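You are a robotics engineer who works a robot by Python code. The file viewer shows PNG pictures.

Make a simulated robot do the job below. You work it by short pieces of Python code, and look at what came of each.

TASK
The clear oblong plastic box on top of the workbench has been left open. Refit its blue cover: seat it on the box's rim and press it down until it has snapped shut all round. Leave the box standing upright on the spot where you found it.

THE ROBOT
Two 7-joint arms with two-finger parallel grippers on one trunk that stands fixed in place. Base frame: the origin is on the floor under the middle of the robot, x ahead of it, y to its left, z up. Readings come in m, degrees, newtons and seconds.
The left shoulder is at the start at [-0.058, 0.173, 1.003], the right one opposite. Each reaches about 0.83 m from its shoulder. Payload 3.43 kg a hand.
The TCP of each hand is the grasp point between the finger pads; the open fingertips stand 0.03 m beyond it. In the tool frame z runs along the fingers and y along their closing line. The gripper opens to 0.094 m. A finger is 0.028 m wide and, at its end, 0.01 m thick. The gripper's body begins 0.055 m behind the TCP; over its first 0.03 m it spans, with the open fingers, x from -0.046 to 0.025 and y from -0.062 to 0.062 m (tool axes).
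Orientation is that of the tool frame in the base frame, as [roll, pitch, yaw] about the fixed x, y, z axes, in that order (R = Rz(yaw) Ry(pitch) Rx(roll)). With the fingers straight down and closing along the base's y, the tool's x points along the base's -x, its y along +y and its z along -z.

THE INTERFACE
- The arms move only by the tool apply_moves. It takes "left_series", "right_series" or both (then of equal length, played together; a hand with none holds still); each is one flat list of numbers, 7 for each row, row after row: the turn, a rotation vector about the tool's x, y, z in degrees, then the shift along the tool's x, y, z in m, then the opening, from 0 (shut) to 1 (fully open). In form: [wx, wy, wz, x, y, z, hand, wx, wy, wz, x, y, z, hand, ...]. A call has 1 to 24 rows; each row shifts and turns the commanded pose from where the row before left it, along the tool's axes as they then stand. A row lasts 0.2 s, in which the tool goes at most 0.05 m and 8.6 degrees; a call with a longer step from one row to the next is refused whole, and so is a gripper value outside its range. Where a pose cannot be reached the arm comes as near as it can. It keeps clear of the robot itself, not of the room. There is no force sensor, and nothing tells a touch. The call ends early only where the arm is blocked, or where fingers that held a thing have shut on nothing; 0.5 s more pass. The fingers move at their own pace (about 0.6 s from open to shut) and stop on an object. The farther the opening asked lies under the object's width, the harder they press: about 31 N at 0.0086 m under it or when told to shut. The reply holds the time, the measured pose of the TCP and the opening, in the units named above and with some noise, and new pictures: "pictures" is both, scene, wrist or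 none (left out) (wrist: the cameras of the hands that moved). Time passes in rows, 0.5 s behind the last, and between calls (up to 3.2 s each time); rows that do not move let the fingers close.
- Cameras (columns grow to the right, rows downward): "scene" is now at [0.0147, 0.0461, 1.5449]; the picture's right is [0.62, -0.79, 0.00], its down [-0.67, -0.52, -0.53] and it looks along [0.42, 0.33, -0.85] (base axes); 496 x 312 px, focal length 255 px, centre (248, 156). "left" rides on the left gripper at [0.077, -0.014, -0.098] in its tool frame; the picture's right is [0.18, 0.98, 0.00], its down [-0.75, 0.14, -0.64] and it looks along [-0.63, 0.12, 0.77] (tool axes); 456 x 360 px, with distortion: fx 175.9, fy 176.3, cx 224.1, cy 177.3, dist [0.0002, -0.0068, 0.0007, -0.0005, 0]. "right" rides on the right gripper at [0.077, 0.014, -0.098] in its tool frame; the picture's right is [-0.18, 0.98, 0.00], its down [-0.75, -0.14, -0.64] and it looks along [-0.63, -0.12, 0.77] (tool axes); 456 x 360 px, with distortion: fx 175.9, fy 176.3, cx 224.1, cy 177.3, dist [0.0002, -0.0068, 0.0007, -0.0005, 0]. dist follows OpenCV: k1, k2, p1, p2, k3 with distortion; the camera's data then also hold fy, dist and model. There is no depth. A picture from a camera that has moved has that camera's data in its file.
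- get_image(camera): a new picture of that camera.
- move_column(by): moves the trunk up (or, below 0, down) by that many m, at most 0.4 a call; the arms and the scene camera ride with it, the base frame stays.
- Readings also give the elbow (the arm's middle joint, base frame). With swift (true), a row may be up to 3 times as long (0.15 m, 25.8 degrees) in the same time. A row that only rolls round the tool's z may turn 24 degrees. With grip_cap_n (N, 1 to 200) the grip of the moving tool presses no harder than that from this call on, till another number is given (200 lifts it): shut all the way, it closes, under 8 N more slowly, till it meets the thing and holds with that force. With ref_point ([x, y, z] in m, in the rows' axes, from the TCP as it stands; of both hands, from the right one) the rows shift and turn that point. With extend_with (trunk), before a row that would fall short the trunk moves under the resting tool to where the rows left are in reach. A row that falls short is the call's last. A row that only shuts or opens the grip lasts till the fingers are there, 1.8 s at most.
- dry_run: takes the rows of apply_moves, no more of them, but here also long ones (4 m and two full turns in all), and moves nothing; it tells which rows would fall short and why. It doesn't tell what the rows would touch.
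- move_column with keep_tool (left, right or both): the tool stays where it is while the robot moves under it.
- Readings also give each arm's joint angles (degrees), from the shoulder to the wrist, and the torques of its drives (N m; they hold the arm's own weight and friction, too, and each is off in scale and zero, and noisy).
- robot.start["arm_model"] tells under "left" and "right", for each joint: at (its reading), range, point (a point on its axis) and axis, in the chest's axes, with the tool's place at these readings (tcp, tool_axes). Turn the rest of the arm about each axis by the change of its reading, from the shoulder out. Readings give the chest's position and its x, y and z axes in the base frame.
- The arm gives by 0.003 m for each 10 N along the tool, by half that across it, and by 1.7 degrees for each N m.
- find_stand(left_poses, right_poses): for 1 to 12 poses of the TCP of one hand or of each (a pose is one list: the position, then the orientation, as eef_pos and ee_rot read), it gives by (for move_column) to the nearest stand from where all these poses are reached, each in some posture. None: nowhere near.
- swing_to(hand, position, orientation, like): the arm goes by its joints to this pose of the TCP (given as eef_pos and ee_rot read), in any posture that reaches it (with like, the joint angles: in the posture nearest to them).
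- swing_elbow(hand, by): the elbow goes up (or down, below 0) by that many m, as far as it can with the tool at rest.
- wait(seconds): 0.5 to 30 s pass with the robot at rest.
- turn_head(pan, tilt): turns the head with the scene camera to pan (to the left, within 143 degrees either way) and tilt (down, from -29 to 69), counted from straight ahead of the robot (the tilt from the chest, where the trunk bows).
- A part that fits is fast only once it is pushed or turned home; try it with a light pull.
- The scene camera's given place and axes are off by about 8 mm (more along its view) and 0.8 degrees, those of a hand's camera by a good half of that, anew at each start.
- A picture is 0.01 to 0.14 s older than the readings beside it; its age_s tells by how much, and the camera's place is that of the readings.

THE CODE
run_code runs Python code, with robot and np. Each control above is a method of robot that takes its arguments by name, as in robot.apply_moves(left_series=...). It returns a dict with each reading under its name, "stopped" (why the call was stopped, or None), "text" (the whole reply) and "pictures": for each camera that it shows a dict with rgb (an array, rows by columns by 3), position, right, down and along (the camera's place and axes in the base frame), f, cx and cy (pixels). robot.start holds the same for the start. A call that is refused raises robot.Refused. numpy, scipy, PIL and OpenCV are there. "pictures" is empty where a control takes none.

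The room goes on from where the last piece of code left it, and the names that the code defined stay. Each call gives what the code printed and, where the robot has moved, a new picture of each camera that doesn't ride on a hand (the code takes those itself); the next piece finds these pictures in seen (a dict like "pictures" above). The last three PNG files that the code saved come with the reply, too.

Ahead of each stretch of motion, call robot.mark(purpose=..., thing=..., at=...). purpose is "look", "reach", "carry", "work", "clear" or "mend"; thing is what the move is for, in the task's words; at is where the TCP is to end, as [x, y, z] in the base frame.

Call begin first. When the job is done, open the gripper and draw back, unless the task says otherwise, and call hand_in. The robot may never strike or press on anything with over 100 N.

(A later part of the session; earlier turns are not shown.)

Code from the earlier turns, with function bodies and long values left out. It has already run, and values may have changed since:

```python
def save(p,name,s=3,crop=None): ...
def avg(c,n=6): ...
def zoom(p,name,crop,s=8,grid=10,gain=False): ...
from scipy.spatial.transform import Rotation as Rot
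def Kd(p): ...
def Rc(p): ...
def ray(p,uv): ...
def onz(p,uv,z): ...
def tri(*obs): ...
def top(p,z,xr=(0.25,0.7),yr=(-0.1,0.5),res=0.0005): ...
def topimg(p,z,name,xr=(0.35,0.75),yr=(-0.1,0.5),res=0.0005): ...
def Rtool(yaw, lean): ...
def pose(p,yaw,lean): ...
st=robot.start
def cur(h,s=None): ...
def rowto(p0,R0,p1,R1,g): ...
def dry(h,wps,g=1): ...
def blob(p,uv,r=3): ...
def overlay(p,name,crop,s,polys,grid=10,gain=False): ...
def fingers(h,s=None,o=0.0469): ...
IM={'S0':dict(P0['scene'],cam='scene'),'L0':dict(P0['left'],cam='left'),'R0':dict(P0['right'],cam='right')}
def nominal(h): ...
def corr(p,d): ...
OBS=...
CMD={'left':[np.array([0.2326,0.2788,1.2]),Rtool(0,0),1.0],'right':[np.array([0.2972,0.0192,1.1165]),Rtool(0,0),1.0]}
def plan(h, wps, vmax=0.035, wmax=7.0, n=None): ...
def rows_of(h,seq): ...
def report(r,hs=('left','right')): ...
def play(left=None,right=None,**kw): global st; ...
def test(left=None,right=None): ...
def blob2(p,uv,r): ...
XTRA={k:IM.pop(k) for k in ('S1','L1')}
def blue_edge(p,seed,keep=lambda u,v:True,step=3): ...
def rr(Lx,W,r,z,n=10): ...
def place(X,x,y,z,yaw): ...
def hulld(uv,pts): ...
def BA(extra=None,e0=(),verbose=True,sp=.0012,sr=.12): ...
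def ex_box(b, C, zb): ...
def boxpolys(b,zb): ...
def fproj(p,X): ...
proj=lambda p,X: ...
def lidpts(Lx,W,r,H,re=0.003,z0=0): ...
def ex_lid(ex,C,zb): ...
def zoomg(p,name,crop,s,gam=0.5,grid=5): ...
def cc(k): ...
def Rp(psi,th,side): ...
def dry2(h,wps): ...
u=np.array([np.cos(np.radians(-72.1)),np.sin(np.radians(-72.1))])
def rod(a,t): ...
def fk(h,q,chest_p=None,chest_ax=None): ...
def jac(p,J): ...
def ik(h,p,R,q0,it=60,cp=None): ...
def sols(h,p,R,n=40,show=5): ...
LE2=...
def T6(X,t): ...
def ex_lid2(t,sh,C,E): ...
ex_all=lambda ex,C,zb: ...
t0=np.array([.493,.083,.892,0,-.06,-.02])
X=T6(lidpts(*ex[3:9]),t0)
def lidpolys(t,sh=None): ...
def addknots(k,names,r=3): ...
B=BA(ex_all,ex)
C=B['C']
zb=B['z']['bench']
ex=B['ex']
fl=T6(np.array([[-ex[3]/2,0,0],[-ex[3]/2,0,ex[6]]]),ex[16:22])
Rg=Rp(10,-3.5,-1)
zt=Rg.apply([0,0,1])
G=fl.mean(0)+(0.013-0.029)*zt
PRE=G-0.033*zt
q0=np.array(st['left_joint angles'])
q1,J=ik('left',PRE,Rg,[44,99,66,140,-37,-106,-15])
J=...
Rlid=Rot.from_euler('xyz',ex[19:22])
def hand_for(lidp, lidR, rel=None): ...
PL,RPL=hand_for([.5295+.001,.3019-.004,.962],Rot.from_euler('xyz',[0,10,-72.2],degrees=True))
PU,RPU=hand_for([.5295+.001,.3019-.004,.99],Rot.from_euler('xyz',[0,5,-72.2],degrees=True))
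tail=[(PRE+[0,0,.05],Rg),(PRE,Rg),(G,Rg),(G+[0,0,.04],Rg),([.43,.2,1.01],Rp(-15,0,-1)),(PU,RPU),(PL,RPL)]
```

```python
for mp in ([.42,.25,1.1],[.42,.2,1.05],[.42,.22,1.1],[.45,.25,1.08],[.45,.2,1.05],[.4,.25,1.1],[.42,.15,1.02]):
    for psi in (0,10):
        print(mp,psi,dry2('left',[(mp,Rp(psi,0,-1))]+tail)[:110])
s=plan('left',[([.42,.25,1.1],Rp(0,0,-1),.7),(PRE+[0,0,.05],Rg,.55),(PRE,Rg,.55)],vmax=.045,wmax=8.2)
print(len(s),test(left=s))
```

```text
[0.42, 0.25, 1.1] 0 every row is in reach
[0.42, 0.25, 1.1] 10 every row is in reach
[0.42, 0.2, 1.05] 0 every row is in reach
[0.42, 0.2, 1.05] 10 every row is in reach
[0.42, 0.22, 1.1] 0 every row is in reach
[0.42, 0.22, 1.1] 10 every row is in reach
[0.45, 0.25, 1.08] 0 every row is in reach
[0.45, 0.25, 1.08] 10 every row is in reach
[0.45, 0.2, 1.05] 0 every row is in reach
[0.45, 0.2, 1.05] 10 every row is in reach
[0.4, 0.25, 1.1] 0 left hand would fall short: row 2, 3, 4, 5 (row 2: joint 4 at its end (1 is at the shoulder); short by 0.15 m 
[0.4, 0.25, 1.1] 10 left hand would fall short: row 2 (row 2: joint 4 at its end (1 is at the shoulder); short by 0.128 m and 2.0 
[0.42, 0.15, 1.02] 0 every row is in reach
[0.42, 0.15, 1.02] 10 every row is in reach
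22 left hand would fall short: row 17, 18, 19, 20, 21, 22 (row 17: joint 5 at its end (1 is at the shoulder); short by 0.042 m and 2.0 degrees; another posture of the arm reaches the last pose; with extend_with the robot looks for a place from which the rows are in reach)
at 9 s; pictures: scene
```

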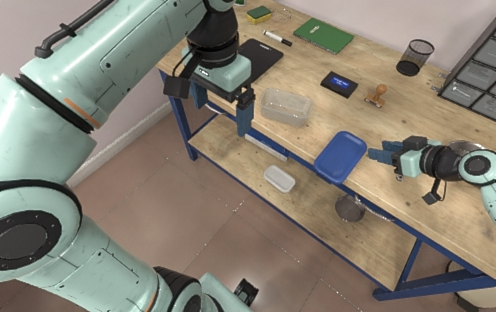

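```python
for mp in ([.42,.2,1.05],[.45,.25,1.08],[.45,.2,1.05],[.42,.15,1.02],[.45,.15,1.02],[.40,.12,1.0],[.48,.2,1.05]):
    for psi in (0,10,20):
        s=plan('left',[(mp,Rp(psi,0,-1),.7),(PRE+[0,0,.05],Rg,.55),(PRE,Rg,.55)],vmax=.045,wmax=8.2)
        s2=s+[(np.array(p),R,.5) for p,R in (tail[3],tail[4],tail[6])][:24-len(s)]
        print(mp,psi,len(s),test(left=s2[:24])[:130])
for mp in ([.40,.2,1.05],[.40,.15,1.02],[.38,.15,1.05],[.42,.25,1.08]):
    q1,J=ik('left',np.array(mp),Rp(5,0,-1),[44,99,66,140,-37,-106,-15])
    if q1 is None: print(mp,None);continue
    tr=np.array([(lambda p,T,J:p+T[:,2]*.03)(*fk('left',q0+(q1-q0)*t)) for t in np.linspace(0,1,21)])
    print(mp,q1.round(),J[3][0].round(2),tr[tr[:,2].argmin()].round(3))
```

```text
[0.42, 0.2, 1.05] 0 21 left hand would fall short: row 19, 20, 21, 22 (row 19: joint 1, 2, 4 at its end (1 is at the shoulder); short by 0.045 m and 3.0 
[0.42, 0.2, 1.05] 10 22 every row is in reach
[0.42, 0.2, 1.05] 20 22 every row is in reach
[0.45, 0.25, 1.08] 0 22 left hand would fall short: row 16, 17, 18, 19, 20, 21, 22, 23, 24 (row 16: joint 5 at its end (1 is at the shoulder); short by 0.
[0.45, 0.25, 1.08] 10 23 left hand would fall short: row 20, 21, 22, 23, 24 (row 20: joint 1, 2 at its end (1 is at the shoulder); short by 0.021 m and 0.0
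[0.45, 0.25, 1.08] 20 24 every row is in reach
[0.45, 0.2, 1.05] 0 21 left hand would fall short: row 16, 17, 18, 19, 20, 21, 22, 23, 24 (row 16: joint 2, 5 at its end (1 is at the shoulder); short by
[0.45, 0.2, 1.05] 10 22 every row is in reach
[0.45, 0.2, 1.05] 20 23 every row is in reach
[0.42, 0.15, 1.02] 0 20 left hand would fall short: row 17, 18, 19, 20, 21 (row 17: joint 1, 2 at its end (1 is at the shoulder); short by 0.006 m and 1.0
[0.42, 0.15, 1.02] 10 21 every row is in reach
[0.42, 0.15, 1.02] 20 21 every row is in reach
[0.45, 0.15, 1.02] 0 20 left hand would fall short: row 17, 18, 19, 20, 21 (row 17: joint 1, 2 at its end (1 is at the shoulder); short by 0.016 m and 1.0
[0.45, 0.15, 1.02] 10 21 every row is in reach
[0.45, 0.15, 1.02] 20 22 every row is in reach
[0.4, 0.12, 1.0] 0 19 left hand would fall short: row 14, 17, 18, 19, 20 (row 14: joint 4 at its end (1 is at the shoulder); short by 0.01 m and 4.0 deg
[0.4, 0.12, 1.0] 10 20 left hand would fall short: row 14 (row 14: joint 4 at its end (1 is at the shoulder); short by 0.009 m and 4.0 degrees; another p
[0.4, 0.12, 1.0] 20 20 every row is in reach
[0.48, 0.2, 1.05] 0 22 left hand would fall short: row 19, 20, 21, 22, 23 (row 19: joint 1, 2 at its end (1 is at the shoulder); short by 0.018 m and 1.0
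[0.48, 0.2, 1.05] 10 22 every row is in reach
[0.48, 0.2, 1.05] 20 23 every row is in reach
[0.4, 0.2, 1.05] [ 64.  81. 106. 145.   9. -84. -20.] [0.11 0.45 0.94] [0.428 0.003 0.952]
[0.4, 0.15, 1.02] [ 54.  86.  97. 145.  -2. -92. -21.] [0.15 0.41 0.92] [ 0.435 -0.007  0.933]
[0.38, 0.15, 1.05] None
[0.42, 0.25, 1.08] [ 72.  76. 113. 138.  18. -72. -21.] [0.07 0.47 0.97] [0.424 0.041 0.977]
at 9 s; pictures: scene
```

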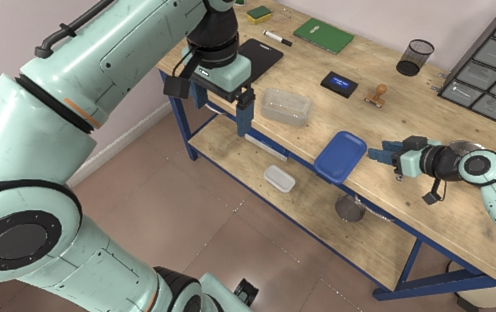

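```python
s=plan('left',[([.41,.14,1.02],Rp(19,0,-1),.62),(PRE+[0,0,.06],Rg,.55),(PRE,Rg,.55)],vmax=.04,wmax=8.2)
s2=s+[(np.array(p),R,.5) for p,R in (tail[3],tail[6])]
t=test(left=s2[:24]);print(len(s),t)
if 'every' in t:
    robot.mark(purpose='reach',thing='blue cover',at=[float(x) for x in G])
    r=play(left=s)
    def snap(i,n=4,cams=('left','right','scene')):
        for c in cams: XTRA[c[0].upper()+str(i)]=dict(avg(c,n),cam=c,st=st)
    snap(5)
    pl=lidpolys(ex[16:22])+boxpolys(ex[9:16],zb)+fingers('left',o=st['left_opening']/2)
    overlay(cc('L5'),'a.png',(0,0,456,280),3,pl,grid=20);overlay(cc('R5'),'b.png',(250,0,456,140),6,pl,grid=20)
    p,R=cur('left');print(R.inv().apply(XTRA['L5']['position']-p))
```

```text
22 every row is in reach
t 14.4 stopped None chest [-0.0864, 0.0001, 1.0075]
left [0.3649 0.0813 0.8994] [-86.4, -0.2, -80.0] open 0.0509 err mm [2.4 1.8 1.6] deg [-0.2 -0.1  0. ] 
  q [-17.7, 50.9, 3.6, 139.9, 26.5, -115.2, 73.6] tau [-4.09, -11.28, 2.75, -0.69, -0.24, -1.18, -0.12] elbow [0.2259, 0.1538, 1.16]
[ 0.07739571 -0.01470848 -0.09953042]
at 14 s; pictures: scene, a.png, b.png
```

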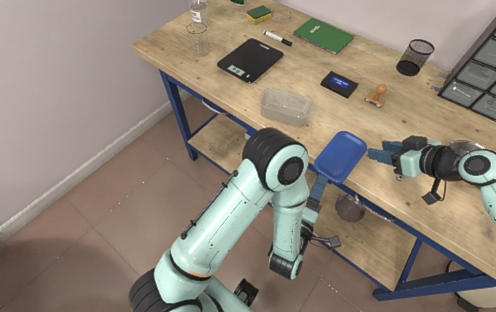

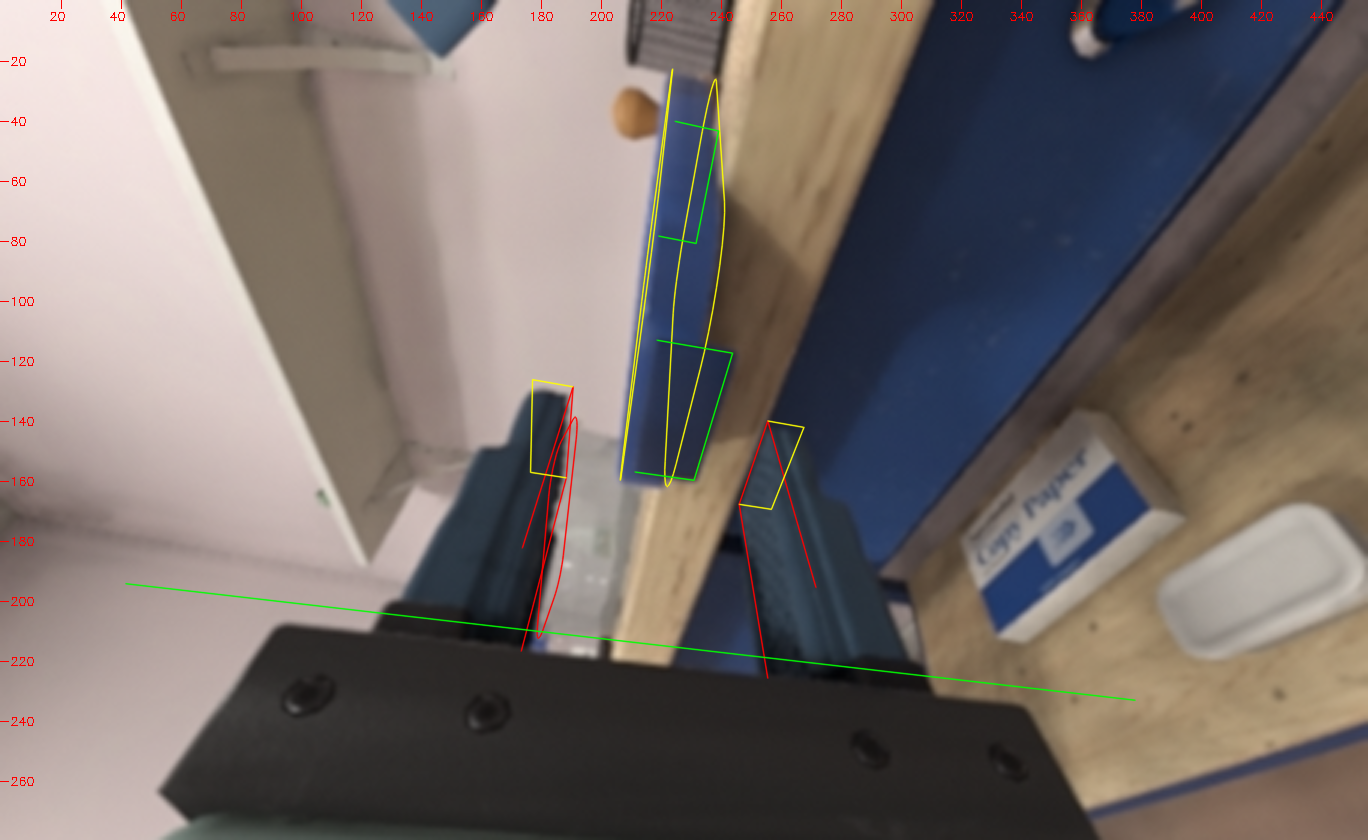

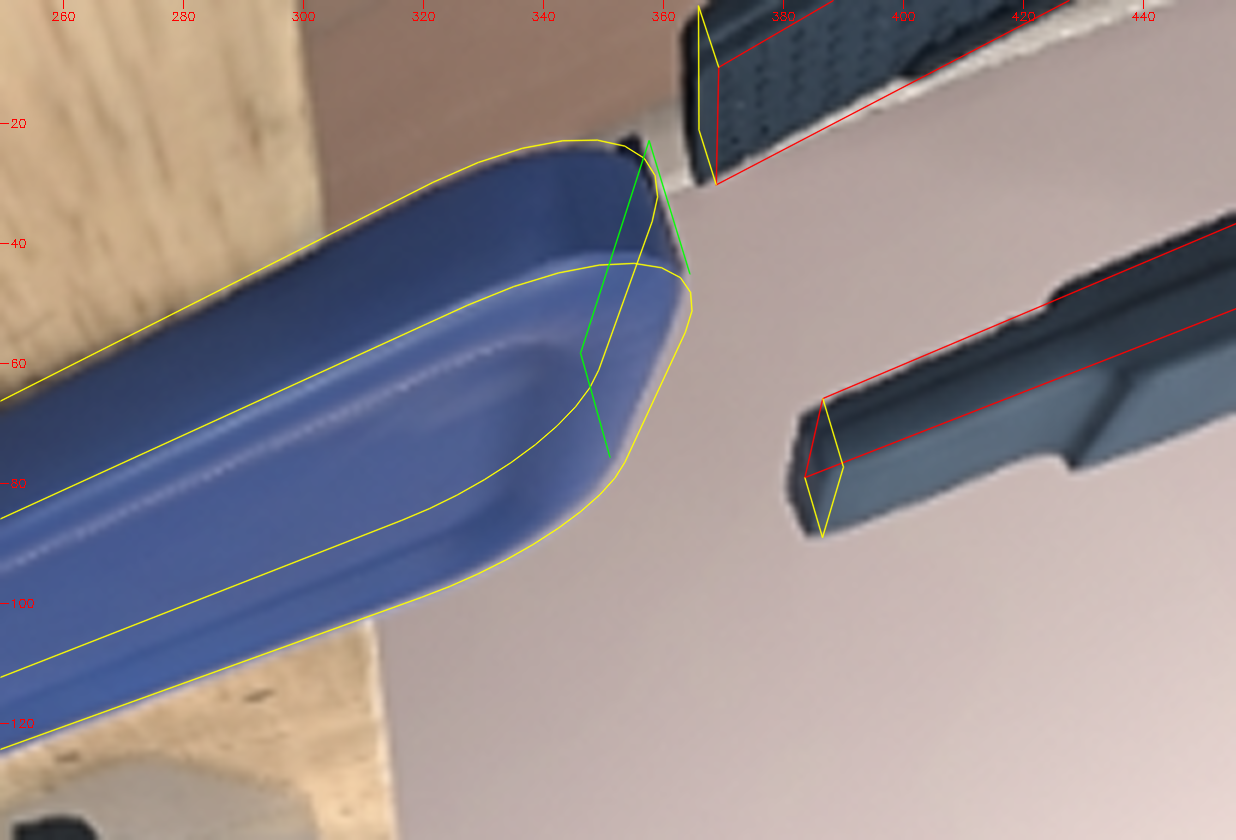

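```python
print('glass',onz(cc('S5'),(198,52),zb),'scale',onz(cc('S5'),(250,82),zb+.01),onz(cc('S5'),(217,66),zb+.01))
G1=PRE+0.031*zt+[0,0,-.0004]
s=plan('left',[(G1,Rg,.45)],vmax=.014)
t=test(left=s+[(np.array(p),R,0) for p,R in tail[3:]]);print(t)
if 'every' in t:
    robot.mark(purpose='reach',thing='blue cover',at=[float(x) for x in G1])
    r=play(left=s+[(G1,Rg,.45),(G1,Rg,0.)])
    snap(6)
    pl=lidpolys(ex[16:22])+fingers('left',o=st['left_opening']/2)
    overlay(cc('L6'),'a.png',(100,0,356,240),4,pl,grid=20);overlay(cc('R6'),'b.png',(170,0,456,140),5,pl,grid=20)
```

```text
glass [0.58678866 0.74520617 0.89942235] scale [0.57273568 0.47488797 0.90942235] [0.56309643 0.62213631 0.90942235]
every row is in reach
t 16.1 stopped None chest [-0.0862, 0.0002, 1.0079]
left [0.395  0.0857 0.9005] [-86.5, -0.2, -79.9] open 0.0258 err mm [2.  0.8 1.2] deg [-0.2 -0.   0.1] 
  q [-18.1, 49.3, 0.5, 135.3, 24.5, -108.8, 73.0] tau [-4.63, -11.85, 2.47, -1.03, -0.34, -1.19, -0.05] elbow [0.2237, 0.1572, 1.1665]
at 16 s; pictures: scene, a.png, b.png
```

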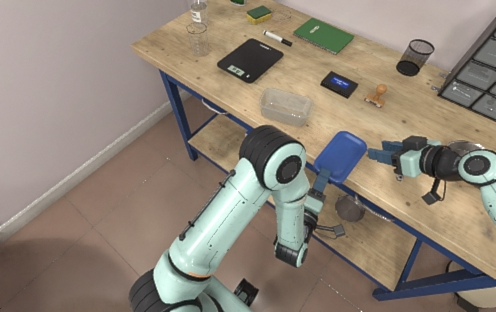

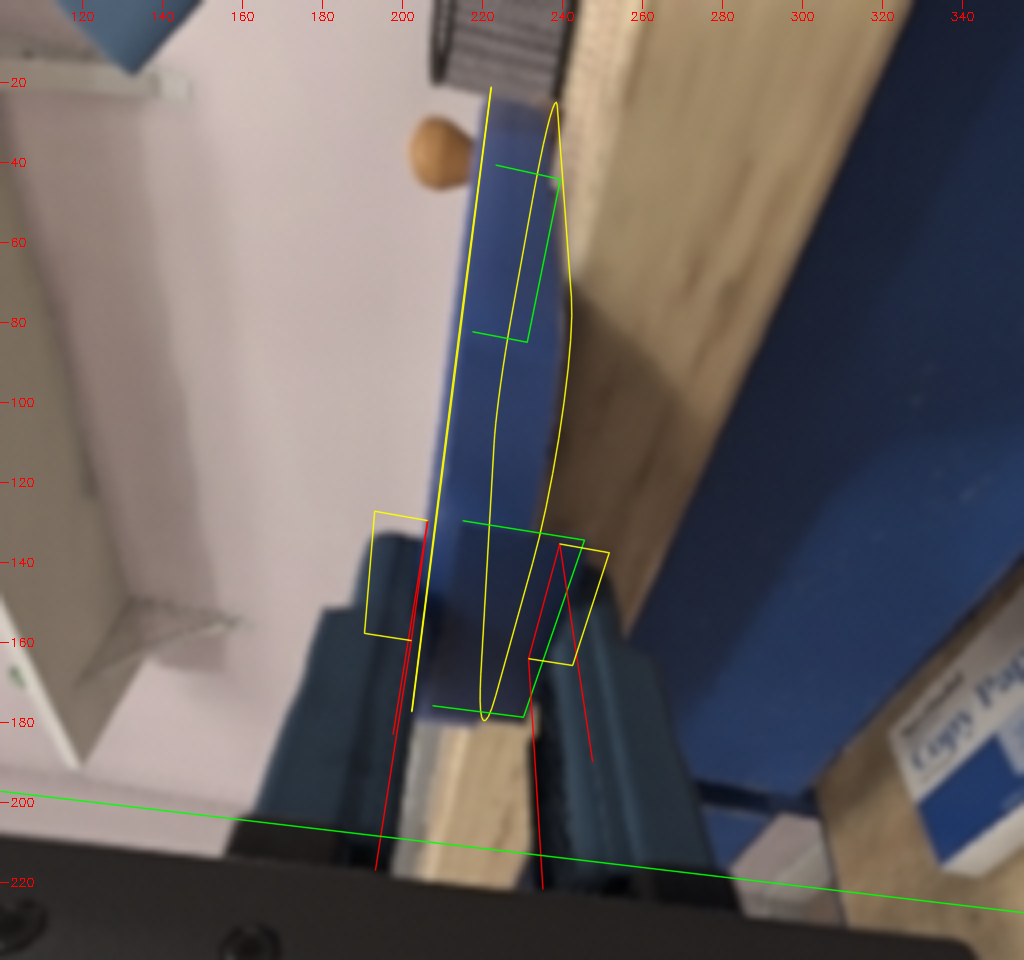

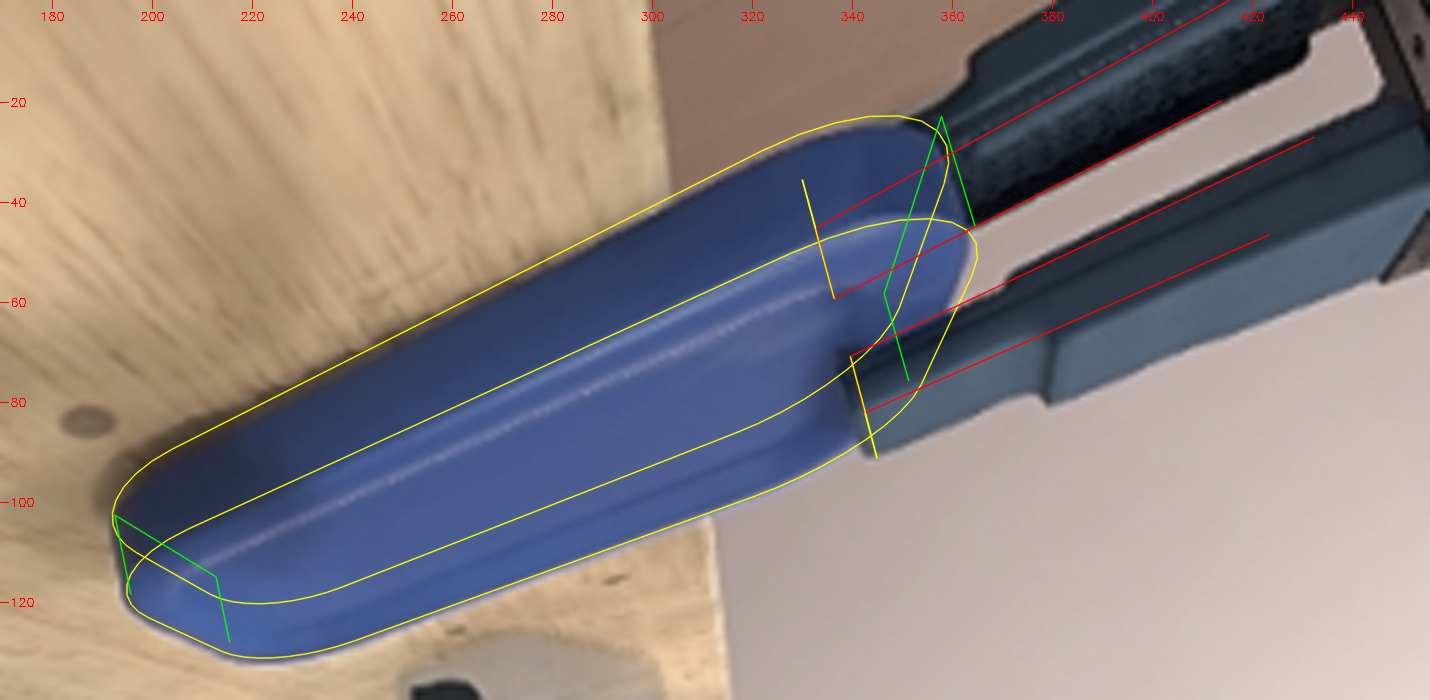

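```python
U1=G1+[.03,.015,.075]
s=plan('left',[(G1+[.003,0,.035],Rg,0),(U1,Rg,0)],vmax=.018)
t=test(left=s+[(np.array(p),R,0) for p,R in tail[4:]]);print(t)
if 'every' in t:
    robot.mark(purpose='carry',thing='blue cover',at=[float(x) for x in PL])
    r=play(left=s)
    snap(7)
    pG,RG=cur('left',XTRA['L6']['st']);REL=(RG.inv().apply(ex[16:19]+[0,0,.0007]-pG),RG.inv()*Rlid)
    def lid_t(rel=None,s=None):
        rel=rel or REL;p,R=cur('left',s);return np.r_[p+R.apply(rel[0]),(R*rel[1]).as_euler('xyz')]
    pl=lidpolys(lid_t())
    overlay(cc('L7'),'a.png',(100,0,356,240),4,pl+boxpolys(ex[9:16],zb),grid=20);overlay(cc('R7'),'b.png',(120,60,456,220),4,pl,grid=20);overlay(cc('S7'),'c.png',(250,70,400,200),7,pl+boxpolys(ex[9:16],zb))
```

```text
every row is in reach
t 17.9 stopped None chest [-0.0861, 0.0002, 1.0079]
left [0.4236 0.1015 0.975 ] [-86.5, -0.2, -79.9] open 0.0258 err mm [0.6 1.6 0.7] deg [-0.2 -0.   0.1] 
  q [-18.5, 34.0, 1.4, 135.1, 24.3, -94.7, 66.0] tau [-4.01, -11.62, 2.59, -2.98, -0.6, -1.13, -0.07] elbow [0.176, 0.1948, 1.2282]
at 18 s; pictures: scene, a.png, b.png, c.png
```

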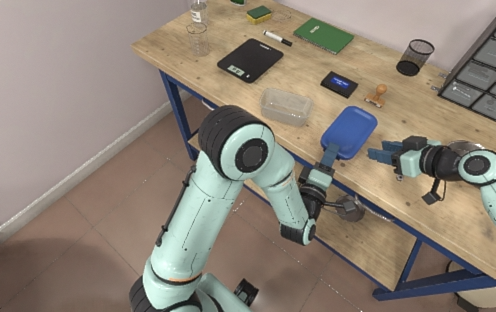

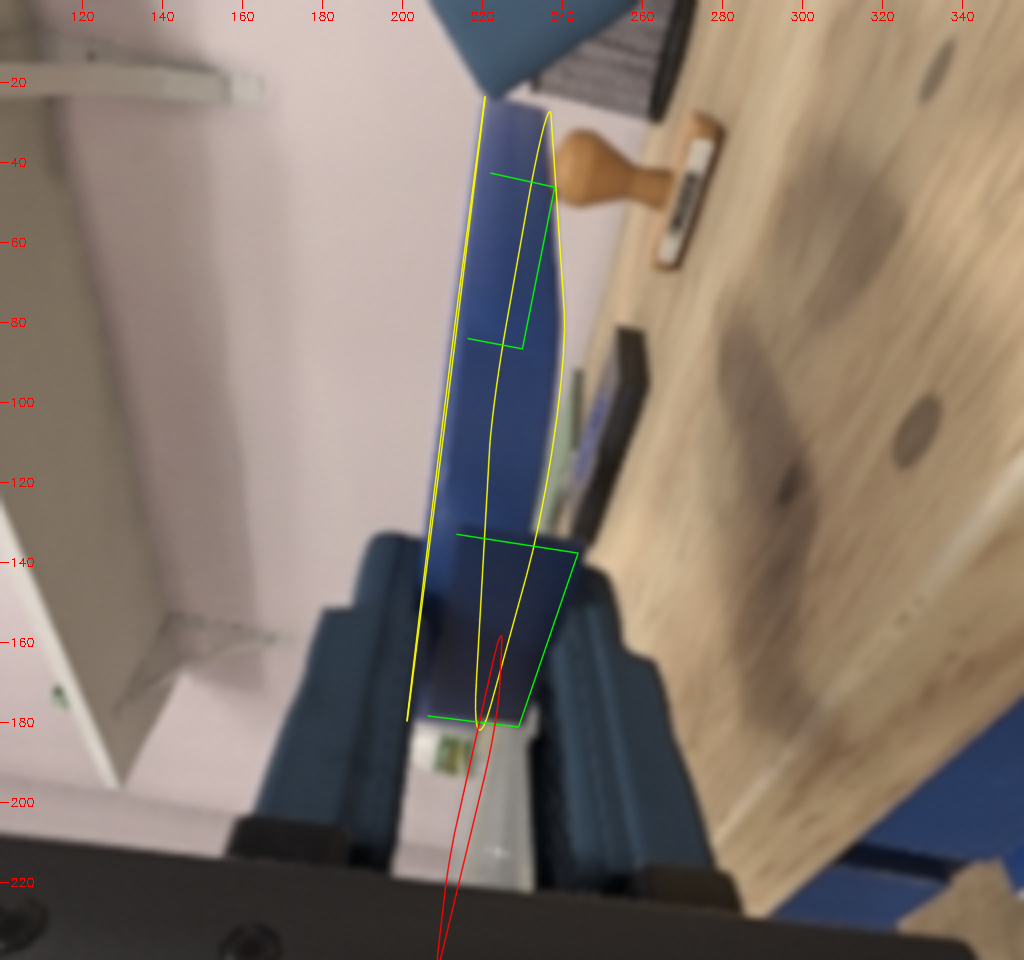

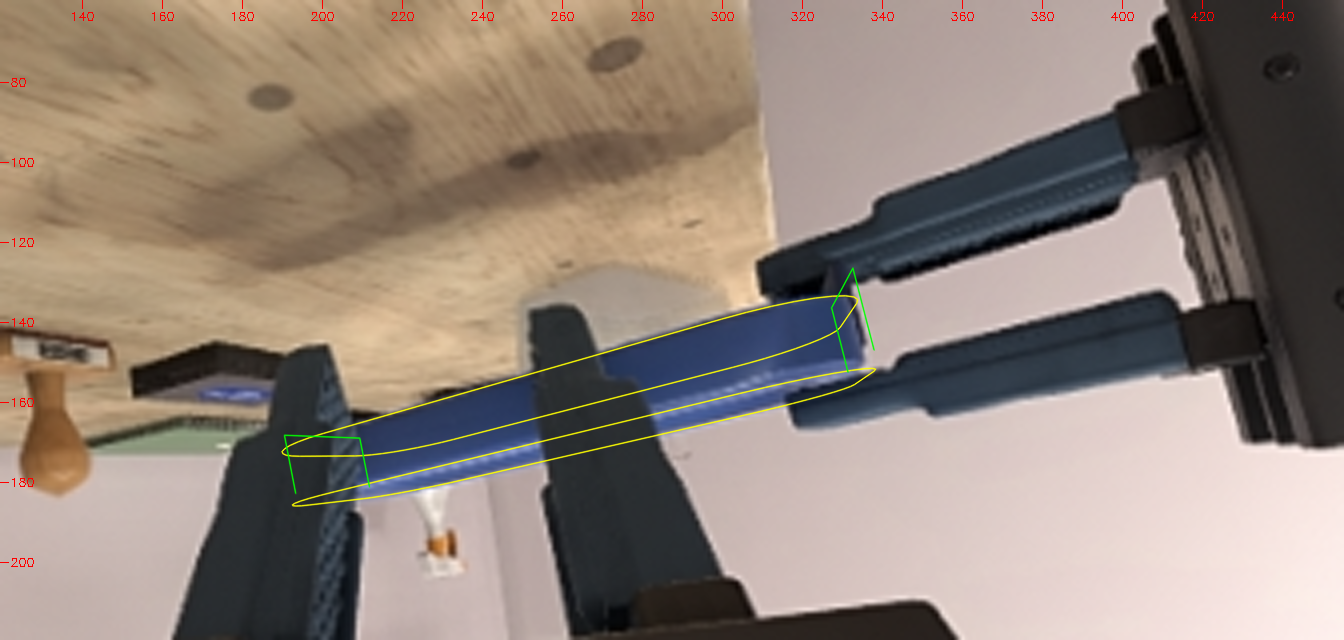

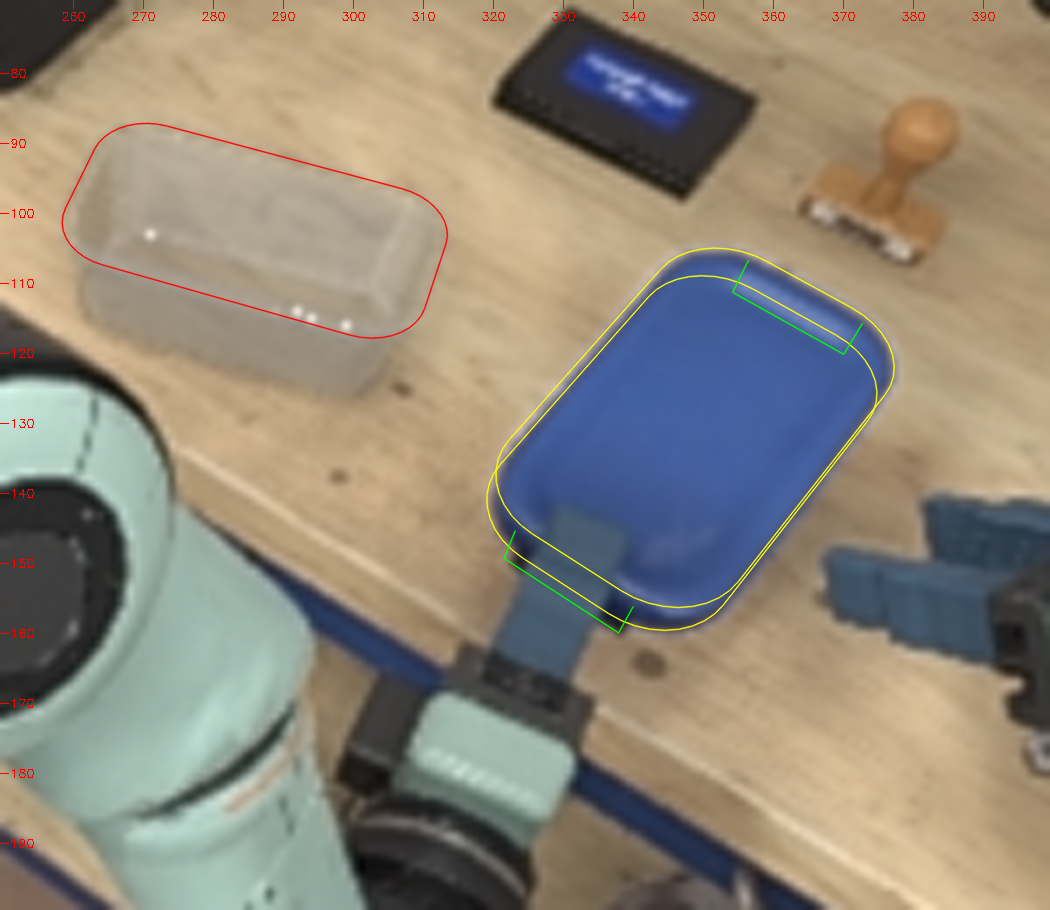

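```python
tl=lid_t();print(tl,np.degrees(tl[3:]))
bxp=ex[9:16].copy();byaw=np.degrees(bxp[2])-180
def LR(tilt,yaw,roll=0): return Rot.from_euler('xyz',[roll,tilt,yaw],degrees=True)
wp=[]
for f,z in ((.25,.99),(.5,.996),(.8,.994),(1,.979)):
    c=tl[:2]+(bxp[:2]+.004*u-tl[:2])*f
    p,R=hand_for(np.r_[c,z],LR(-4+9*f,-3+(byaw+3)*f),REL);wp.append((p,R,0))
sL=plan('left',wp,vmax=.025,wmax=5.5);n=len(sL)
sR=[tuple(CMD['right'])]*6+plan('right',[([.535,.145,1.035],Rtool(58,45),.42)],n=n-6)
cl=[]
for (p,R,_),(q,Q,_) in zip(sL,sR):
    X=(R*REL[1]).apply(lidpts(*ex[3:9]))+p+R.apply(REL[0])
    Y=q+Q.apply([[a,b,c] for a in(-.014,.014) for b in(-.03,.03) for c in(0,.03)])
    cl.append(round(float(np.linalg.norm(X[:,None]-Y,axis=2).min()),3))
t=test(left=sL,right=sR);print(n,t,cl)
if 'every' in t and min(cl)>.025:
    r=play(left=sL,right=sR)
    snap(8,6)
    pl=lidpolys(lid_t())+boxpolys(bxp,zb)
    overlay(cc('L8'),'a.png',(160,0,360,240),5,pl,grid=20);overlay(cc('R8'),'b.png',(180,30,400,190),6,pl,grid=20);overlay(cc('S8'),'c.png',(235,60,335,140),11,pl)
```

```text
[ 0.5234955   0.09936129  0.9692785  -0.00499377 -0.06931433 -0.05231884] [-0.28612187 -3.97141846 -2.99764876]
14 every row is in reach [0.04, 0.053, 0.063, 0.073, 0.084, 0.094, 0.092, 0.079, 0.067, 0.056, 0.045, 0.036, 0.033, 0.035]
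t 21.2 stopped None chest [-0.0862, 0.0001, 1.008]
left [0.4975 0.3882 1.0022] [-95.3, 2.3, -148.9] open 0.0257 err mm [-0.3 -2.   2. ] deg [ 0.2 -0.1  0.3] 
  q [29.5, 47.4, -19.2, 48.2, -94.7, -98.6, 152.9] tau [-3.91, -18.99, 1.22, -5.28, 1.2, -0.47, -0.12] elbow [0.1795, 0.3733, 1.1055]
right [0.5348 0.1438 1.0348] [179.7, 44.9, -122.1] open 0.0389 err mm [-0.2 -1.2 -0.2] deg [0.  0.2 0.1] 
  q [-9.3, 52.0, 44.4, 57.1, -41.6, 47.2, -17.0] tau [-7.6, -18.09, 5.55, -4.91, 0.02, -0.78, 0.14] elbow [0.2258, -0.1713, 1.1561]
at 21 s; pictures: scene, a.png, b.png, c.png
```

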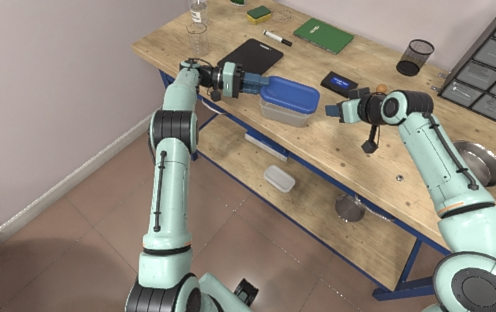

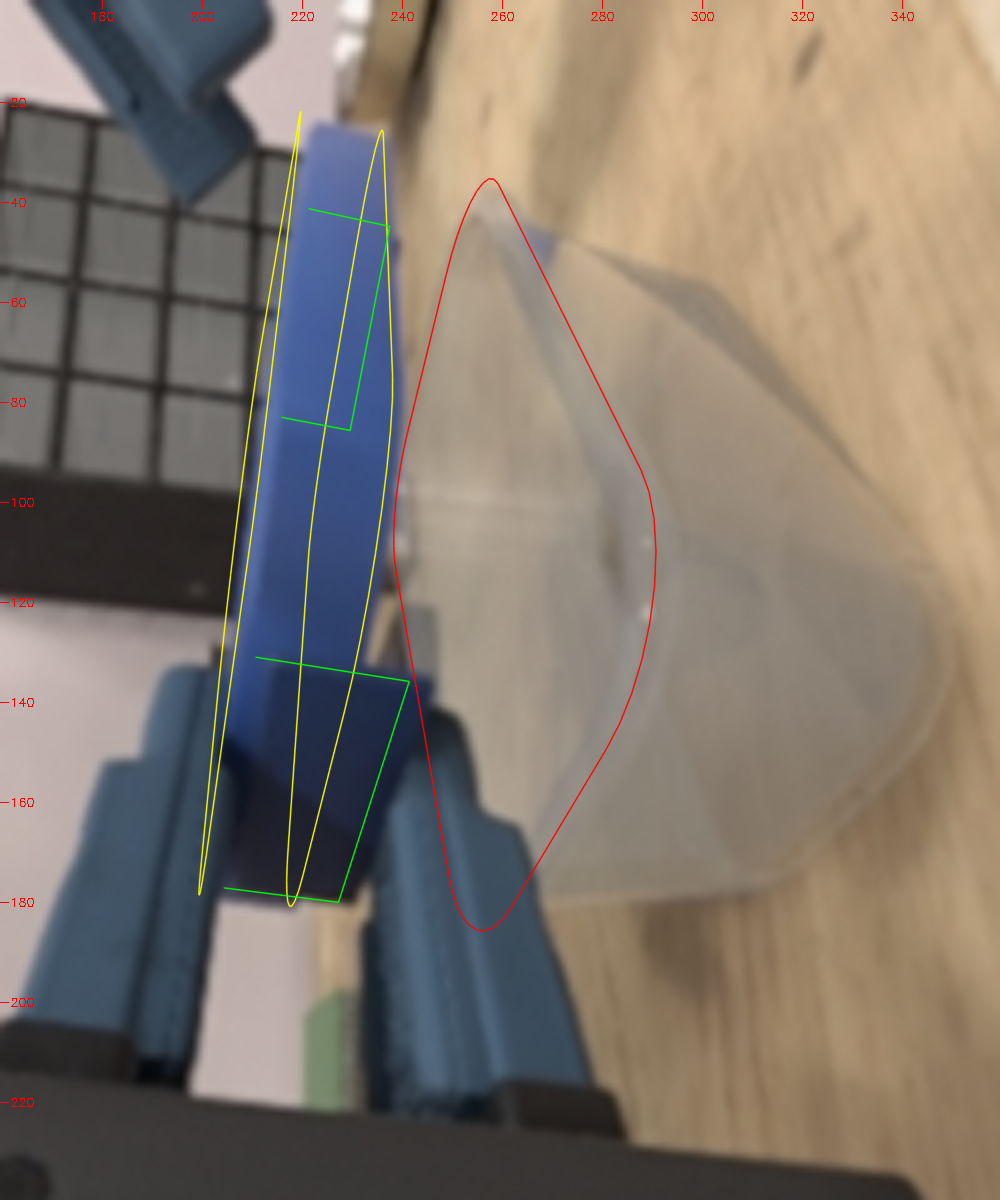

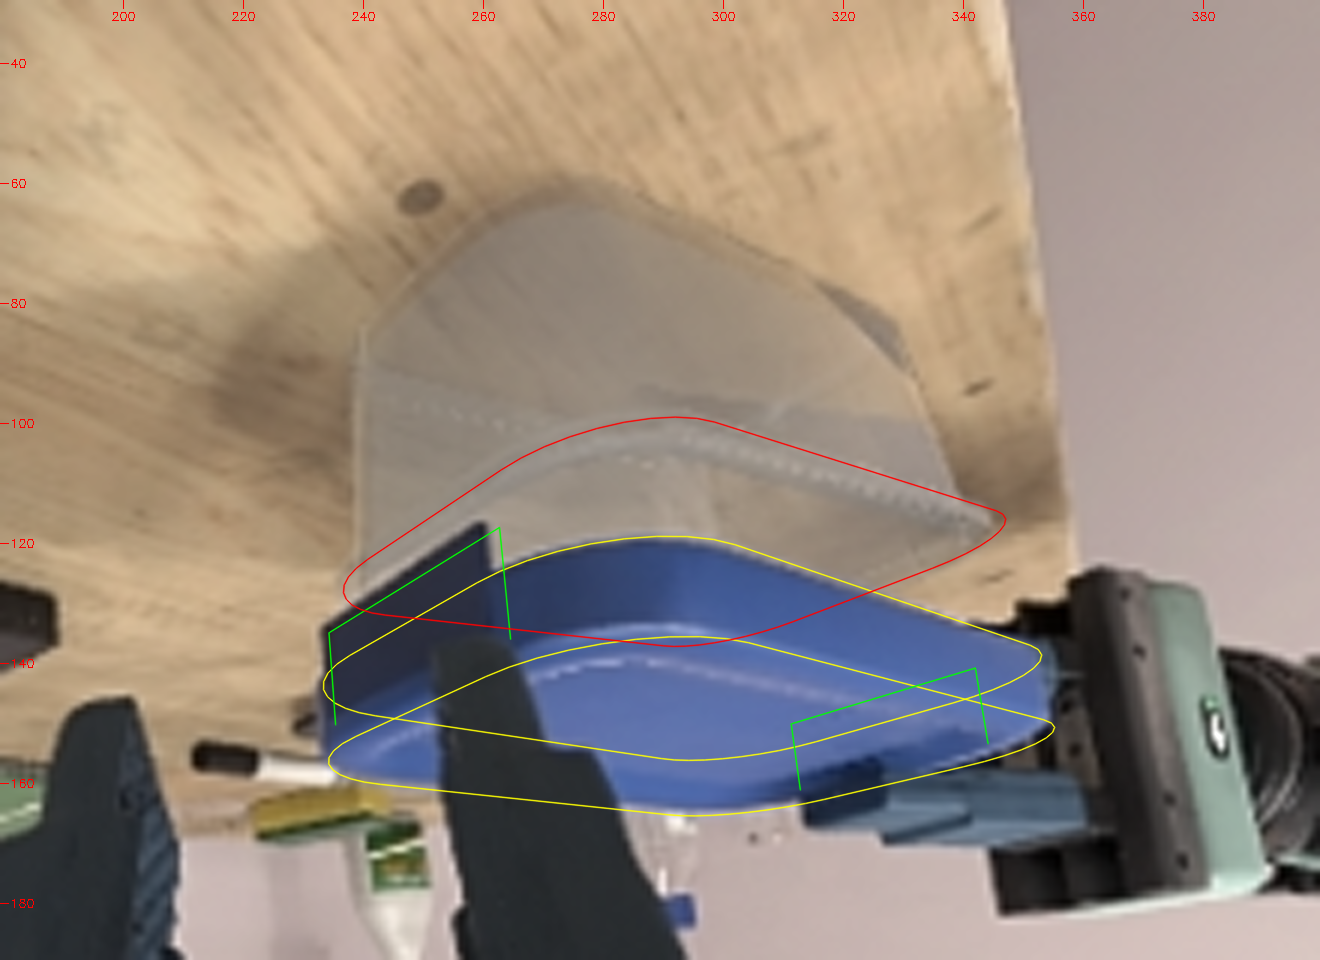

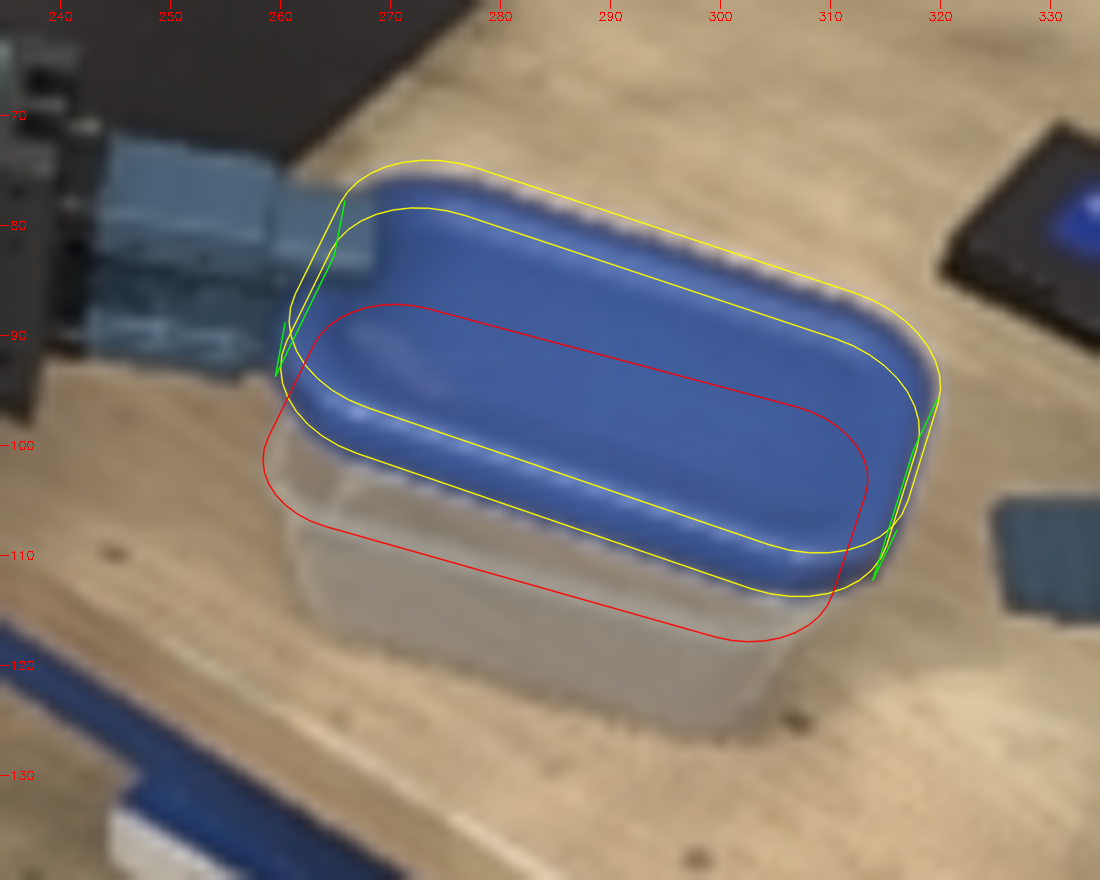

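```python
snap(8,14)
def zoomc(p,name,crop,s,lo,hi,ch=None,grid=5):
    a=np.asarray(p['rgb'],float)
    if ch is not None: a=np.repeat(a[...,ch:ch+1],3,2)
    return zoom(dict(p,rgb=np.clip((a-lo)/(hi-lo)*255,0,255)),name,crop,s,grid)
zoomc(XTRA['R8'],'a.png',(225,50,360,170),10,80,200)
zoomc(XTRA['L8'],'b.png',(210,15,360,195),7,80,200);
```

```text
at 21 s; pictures: a.png, b.png
```

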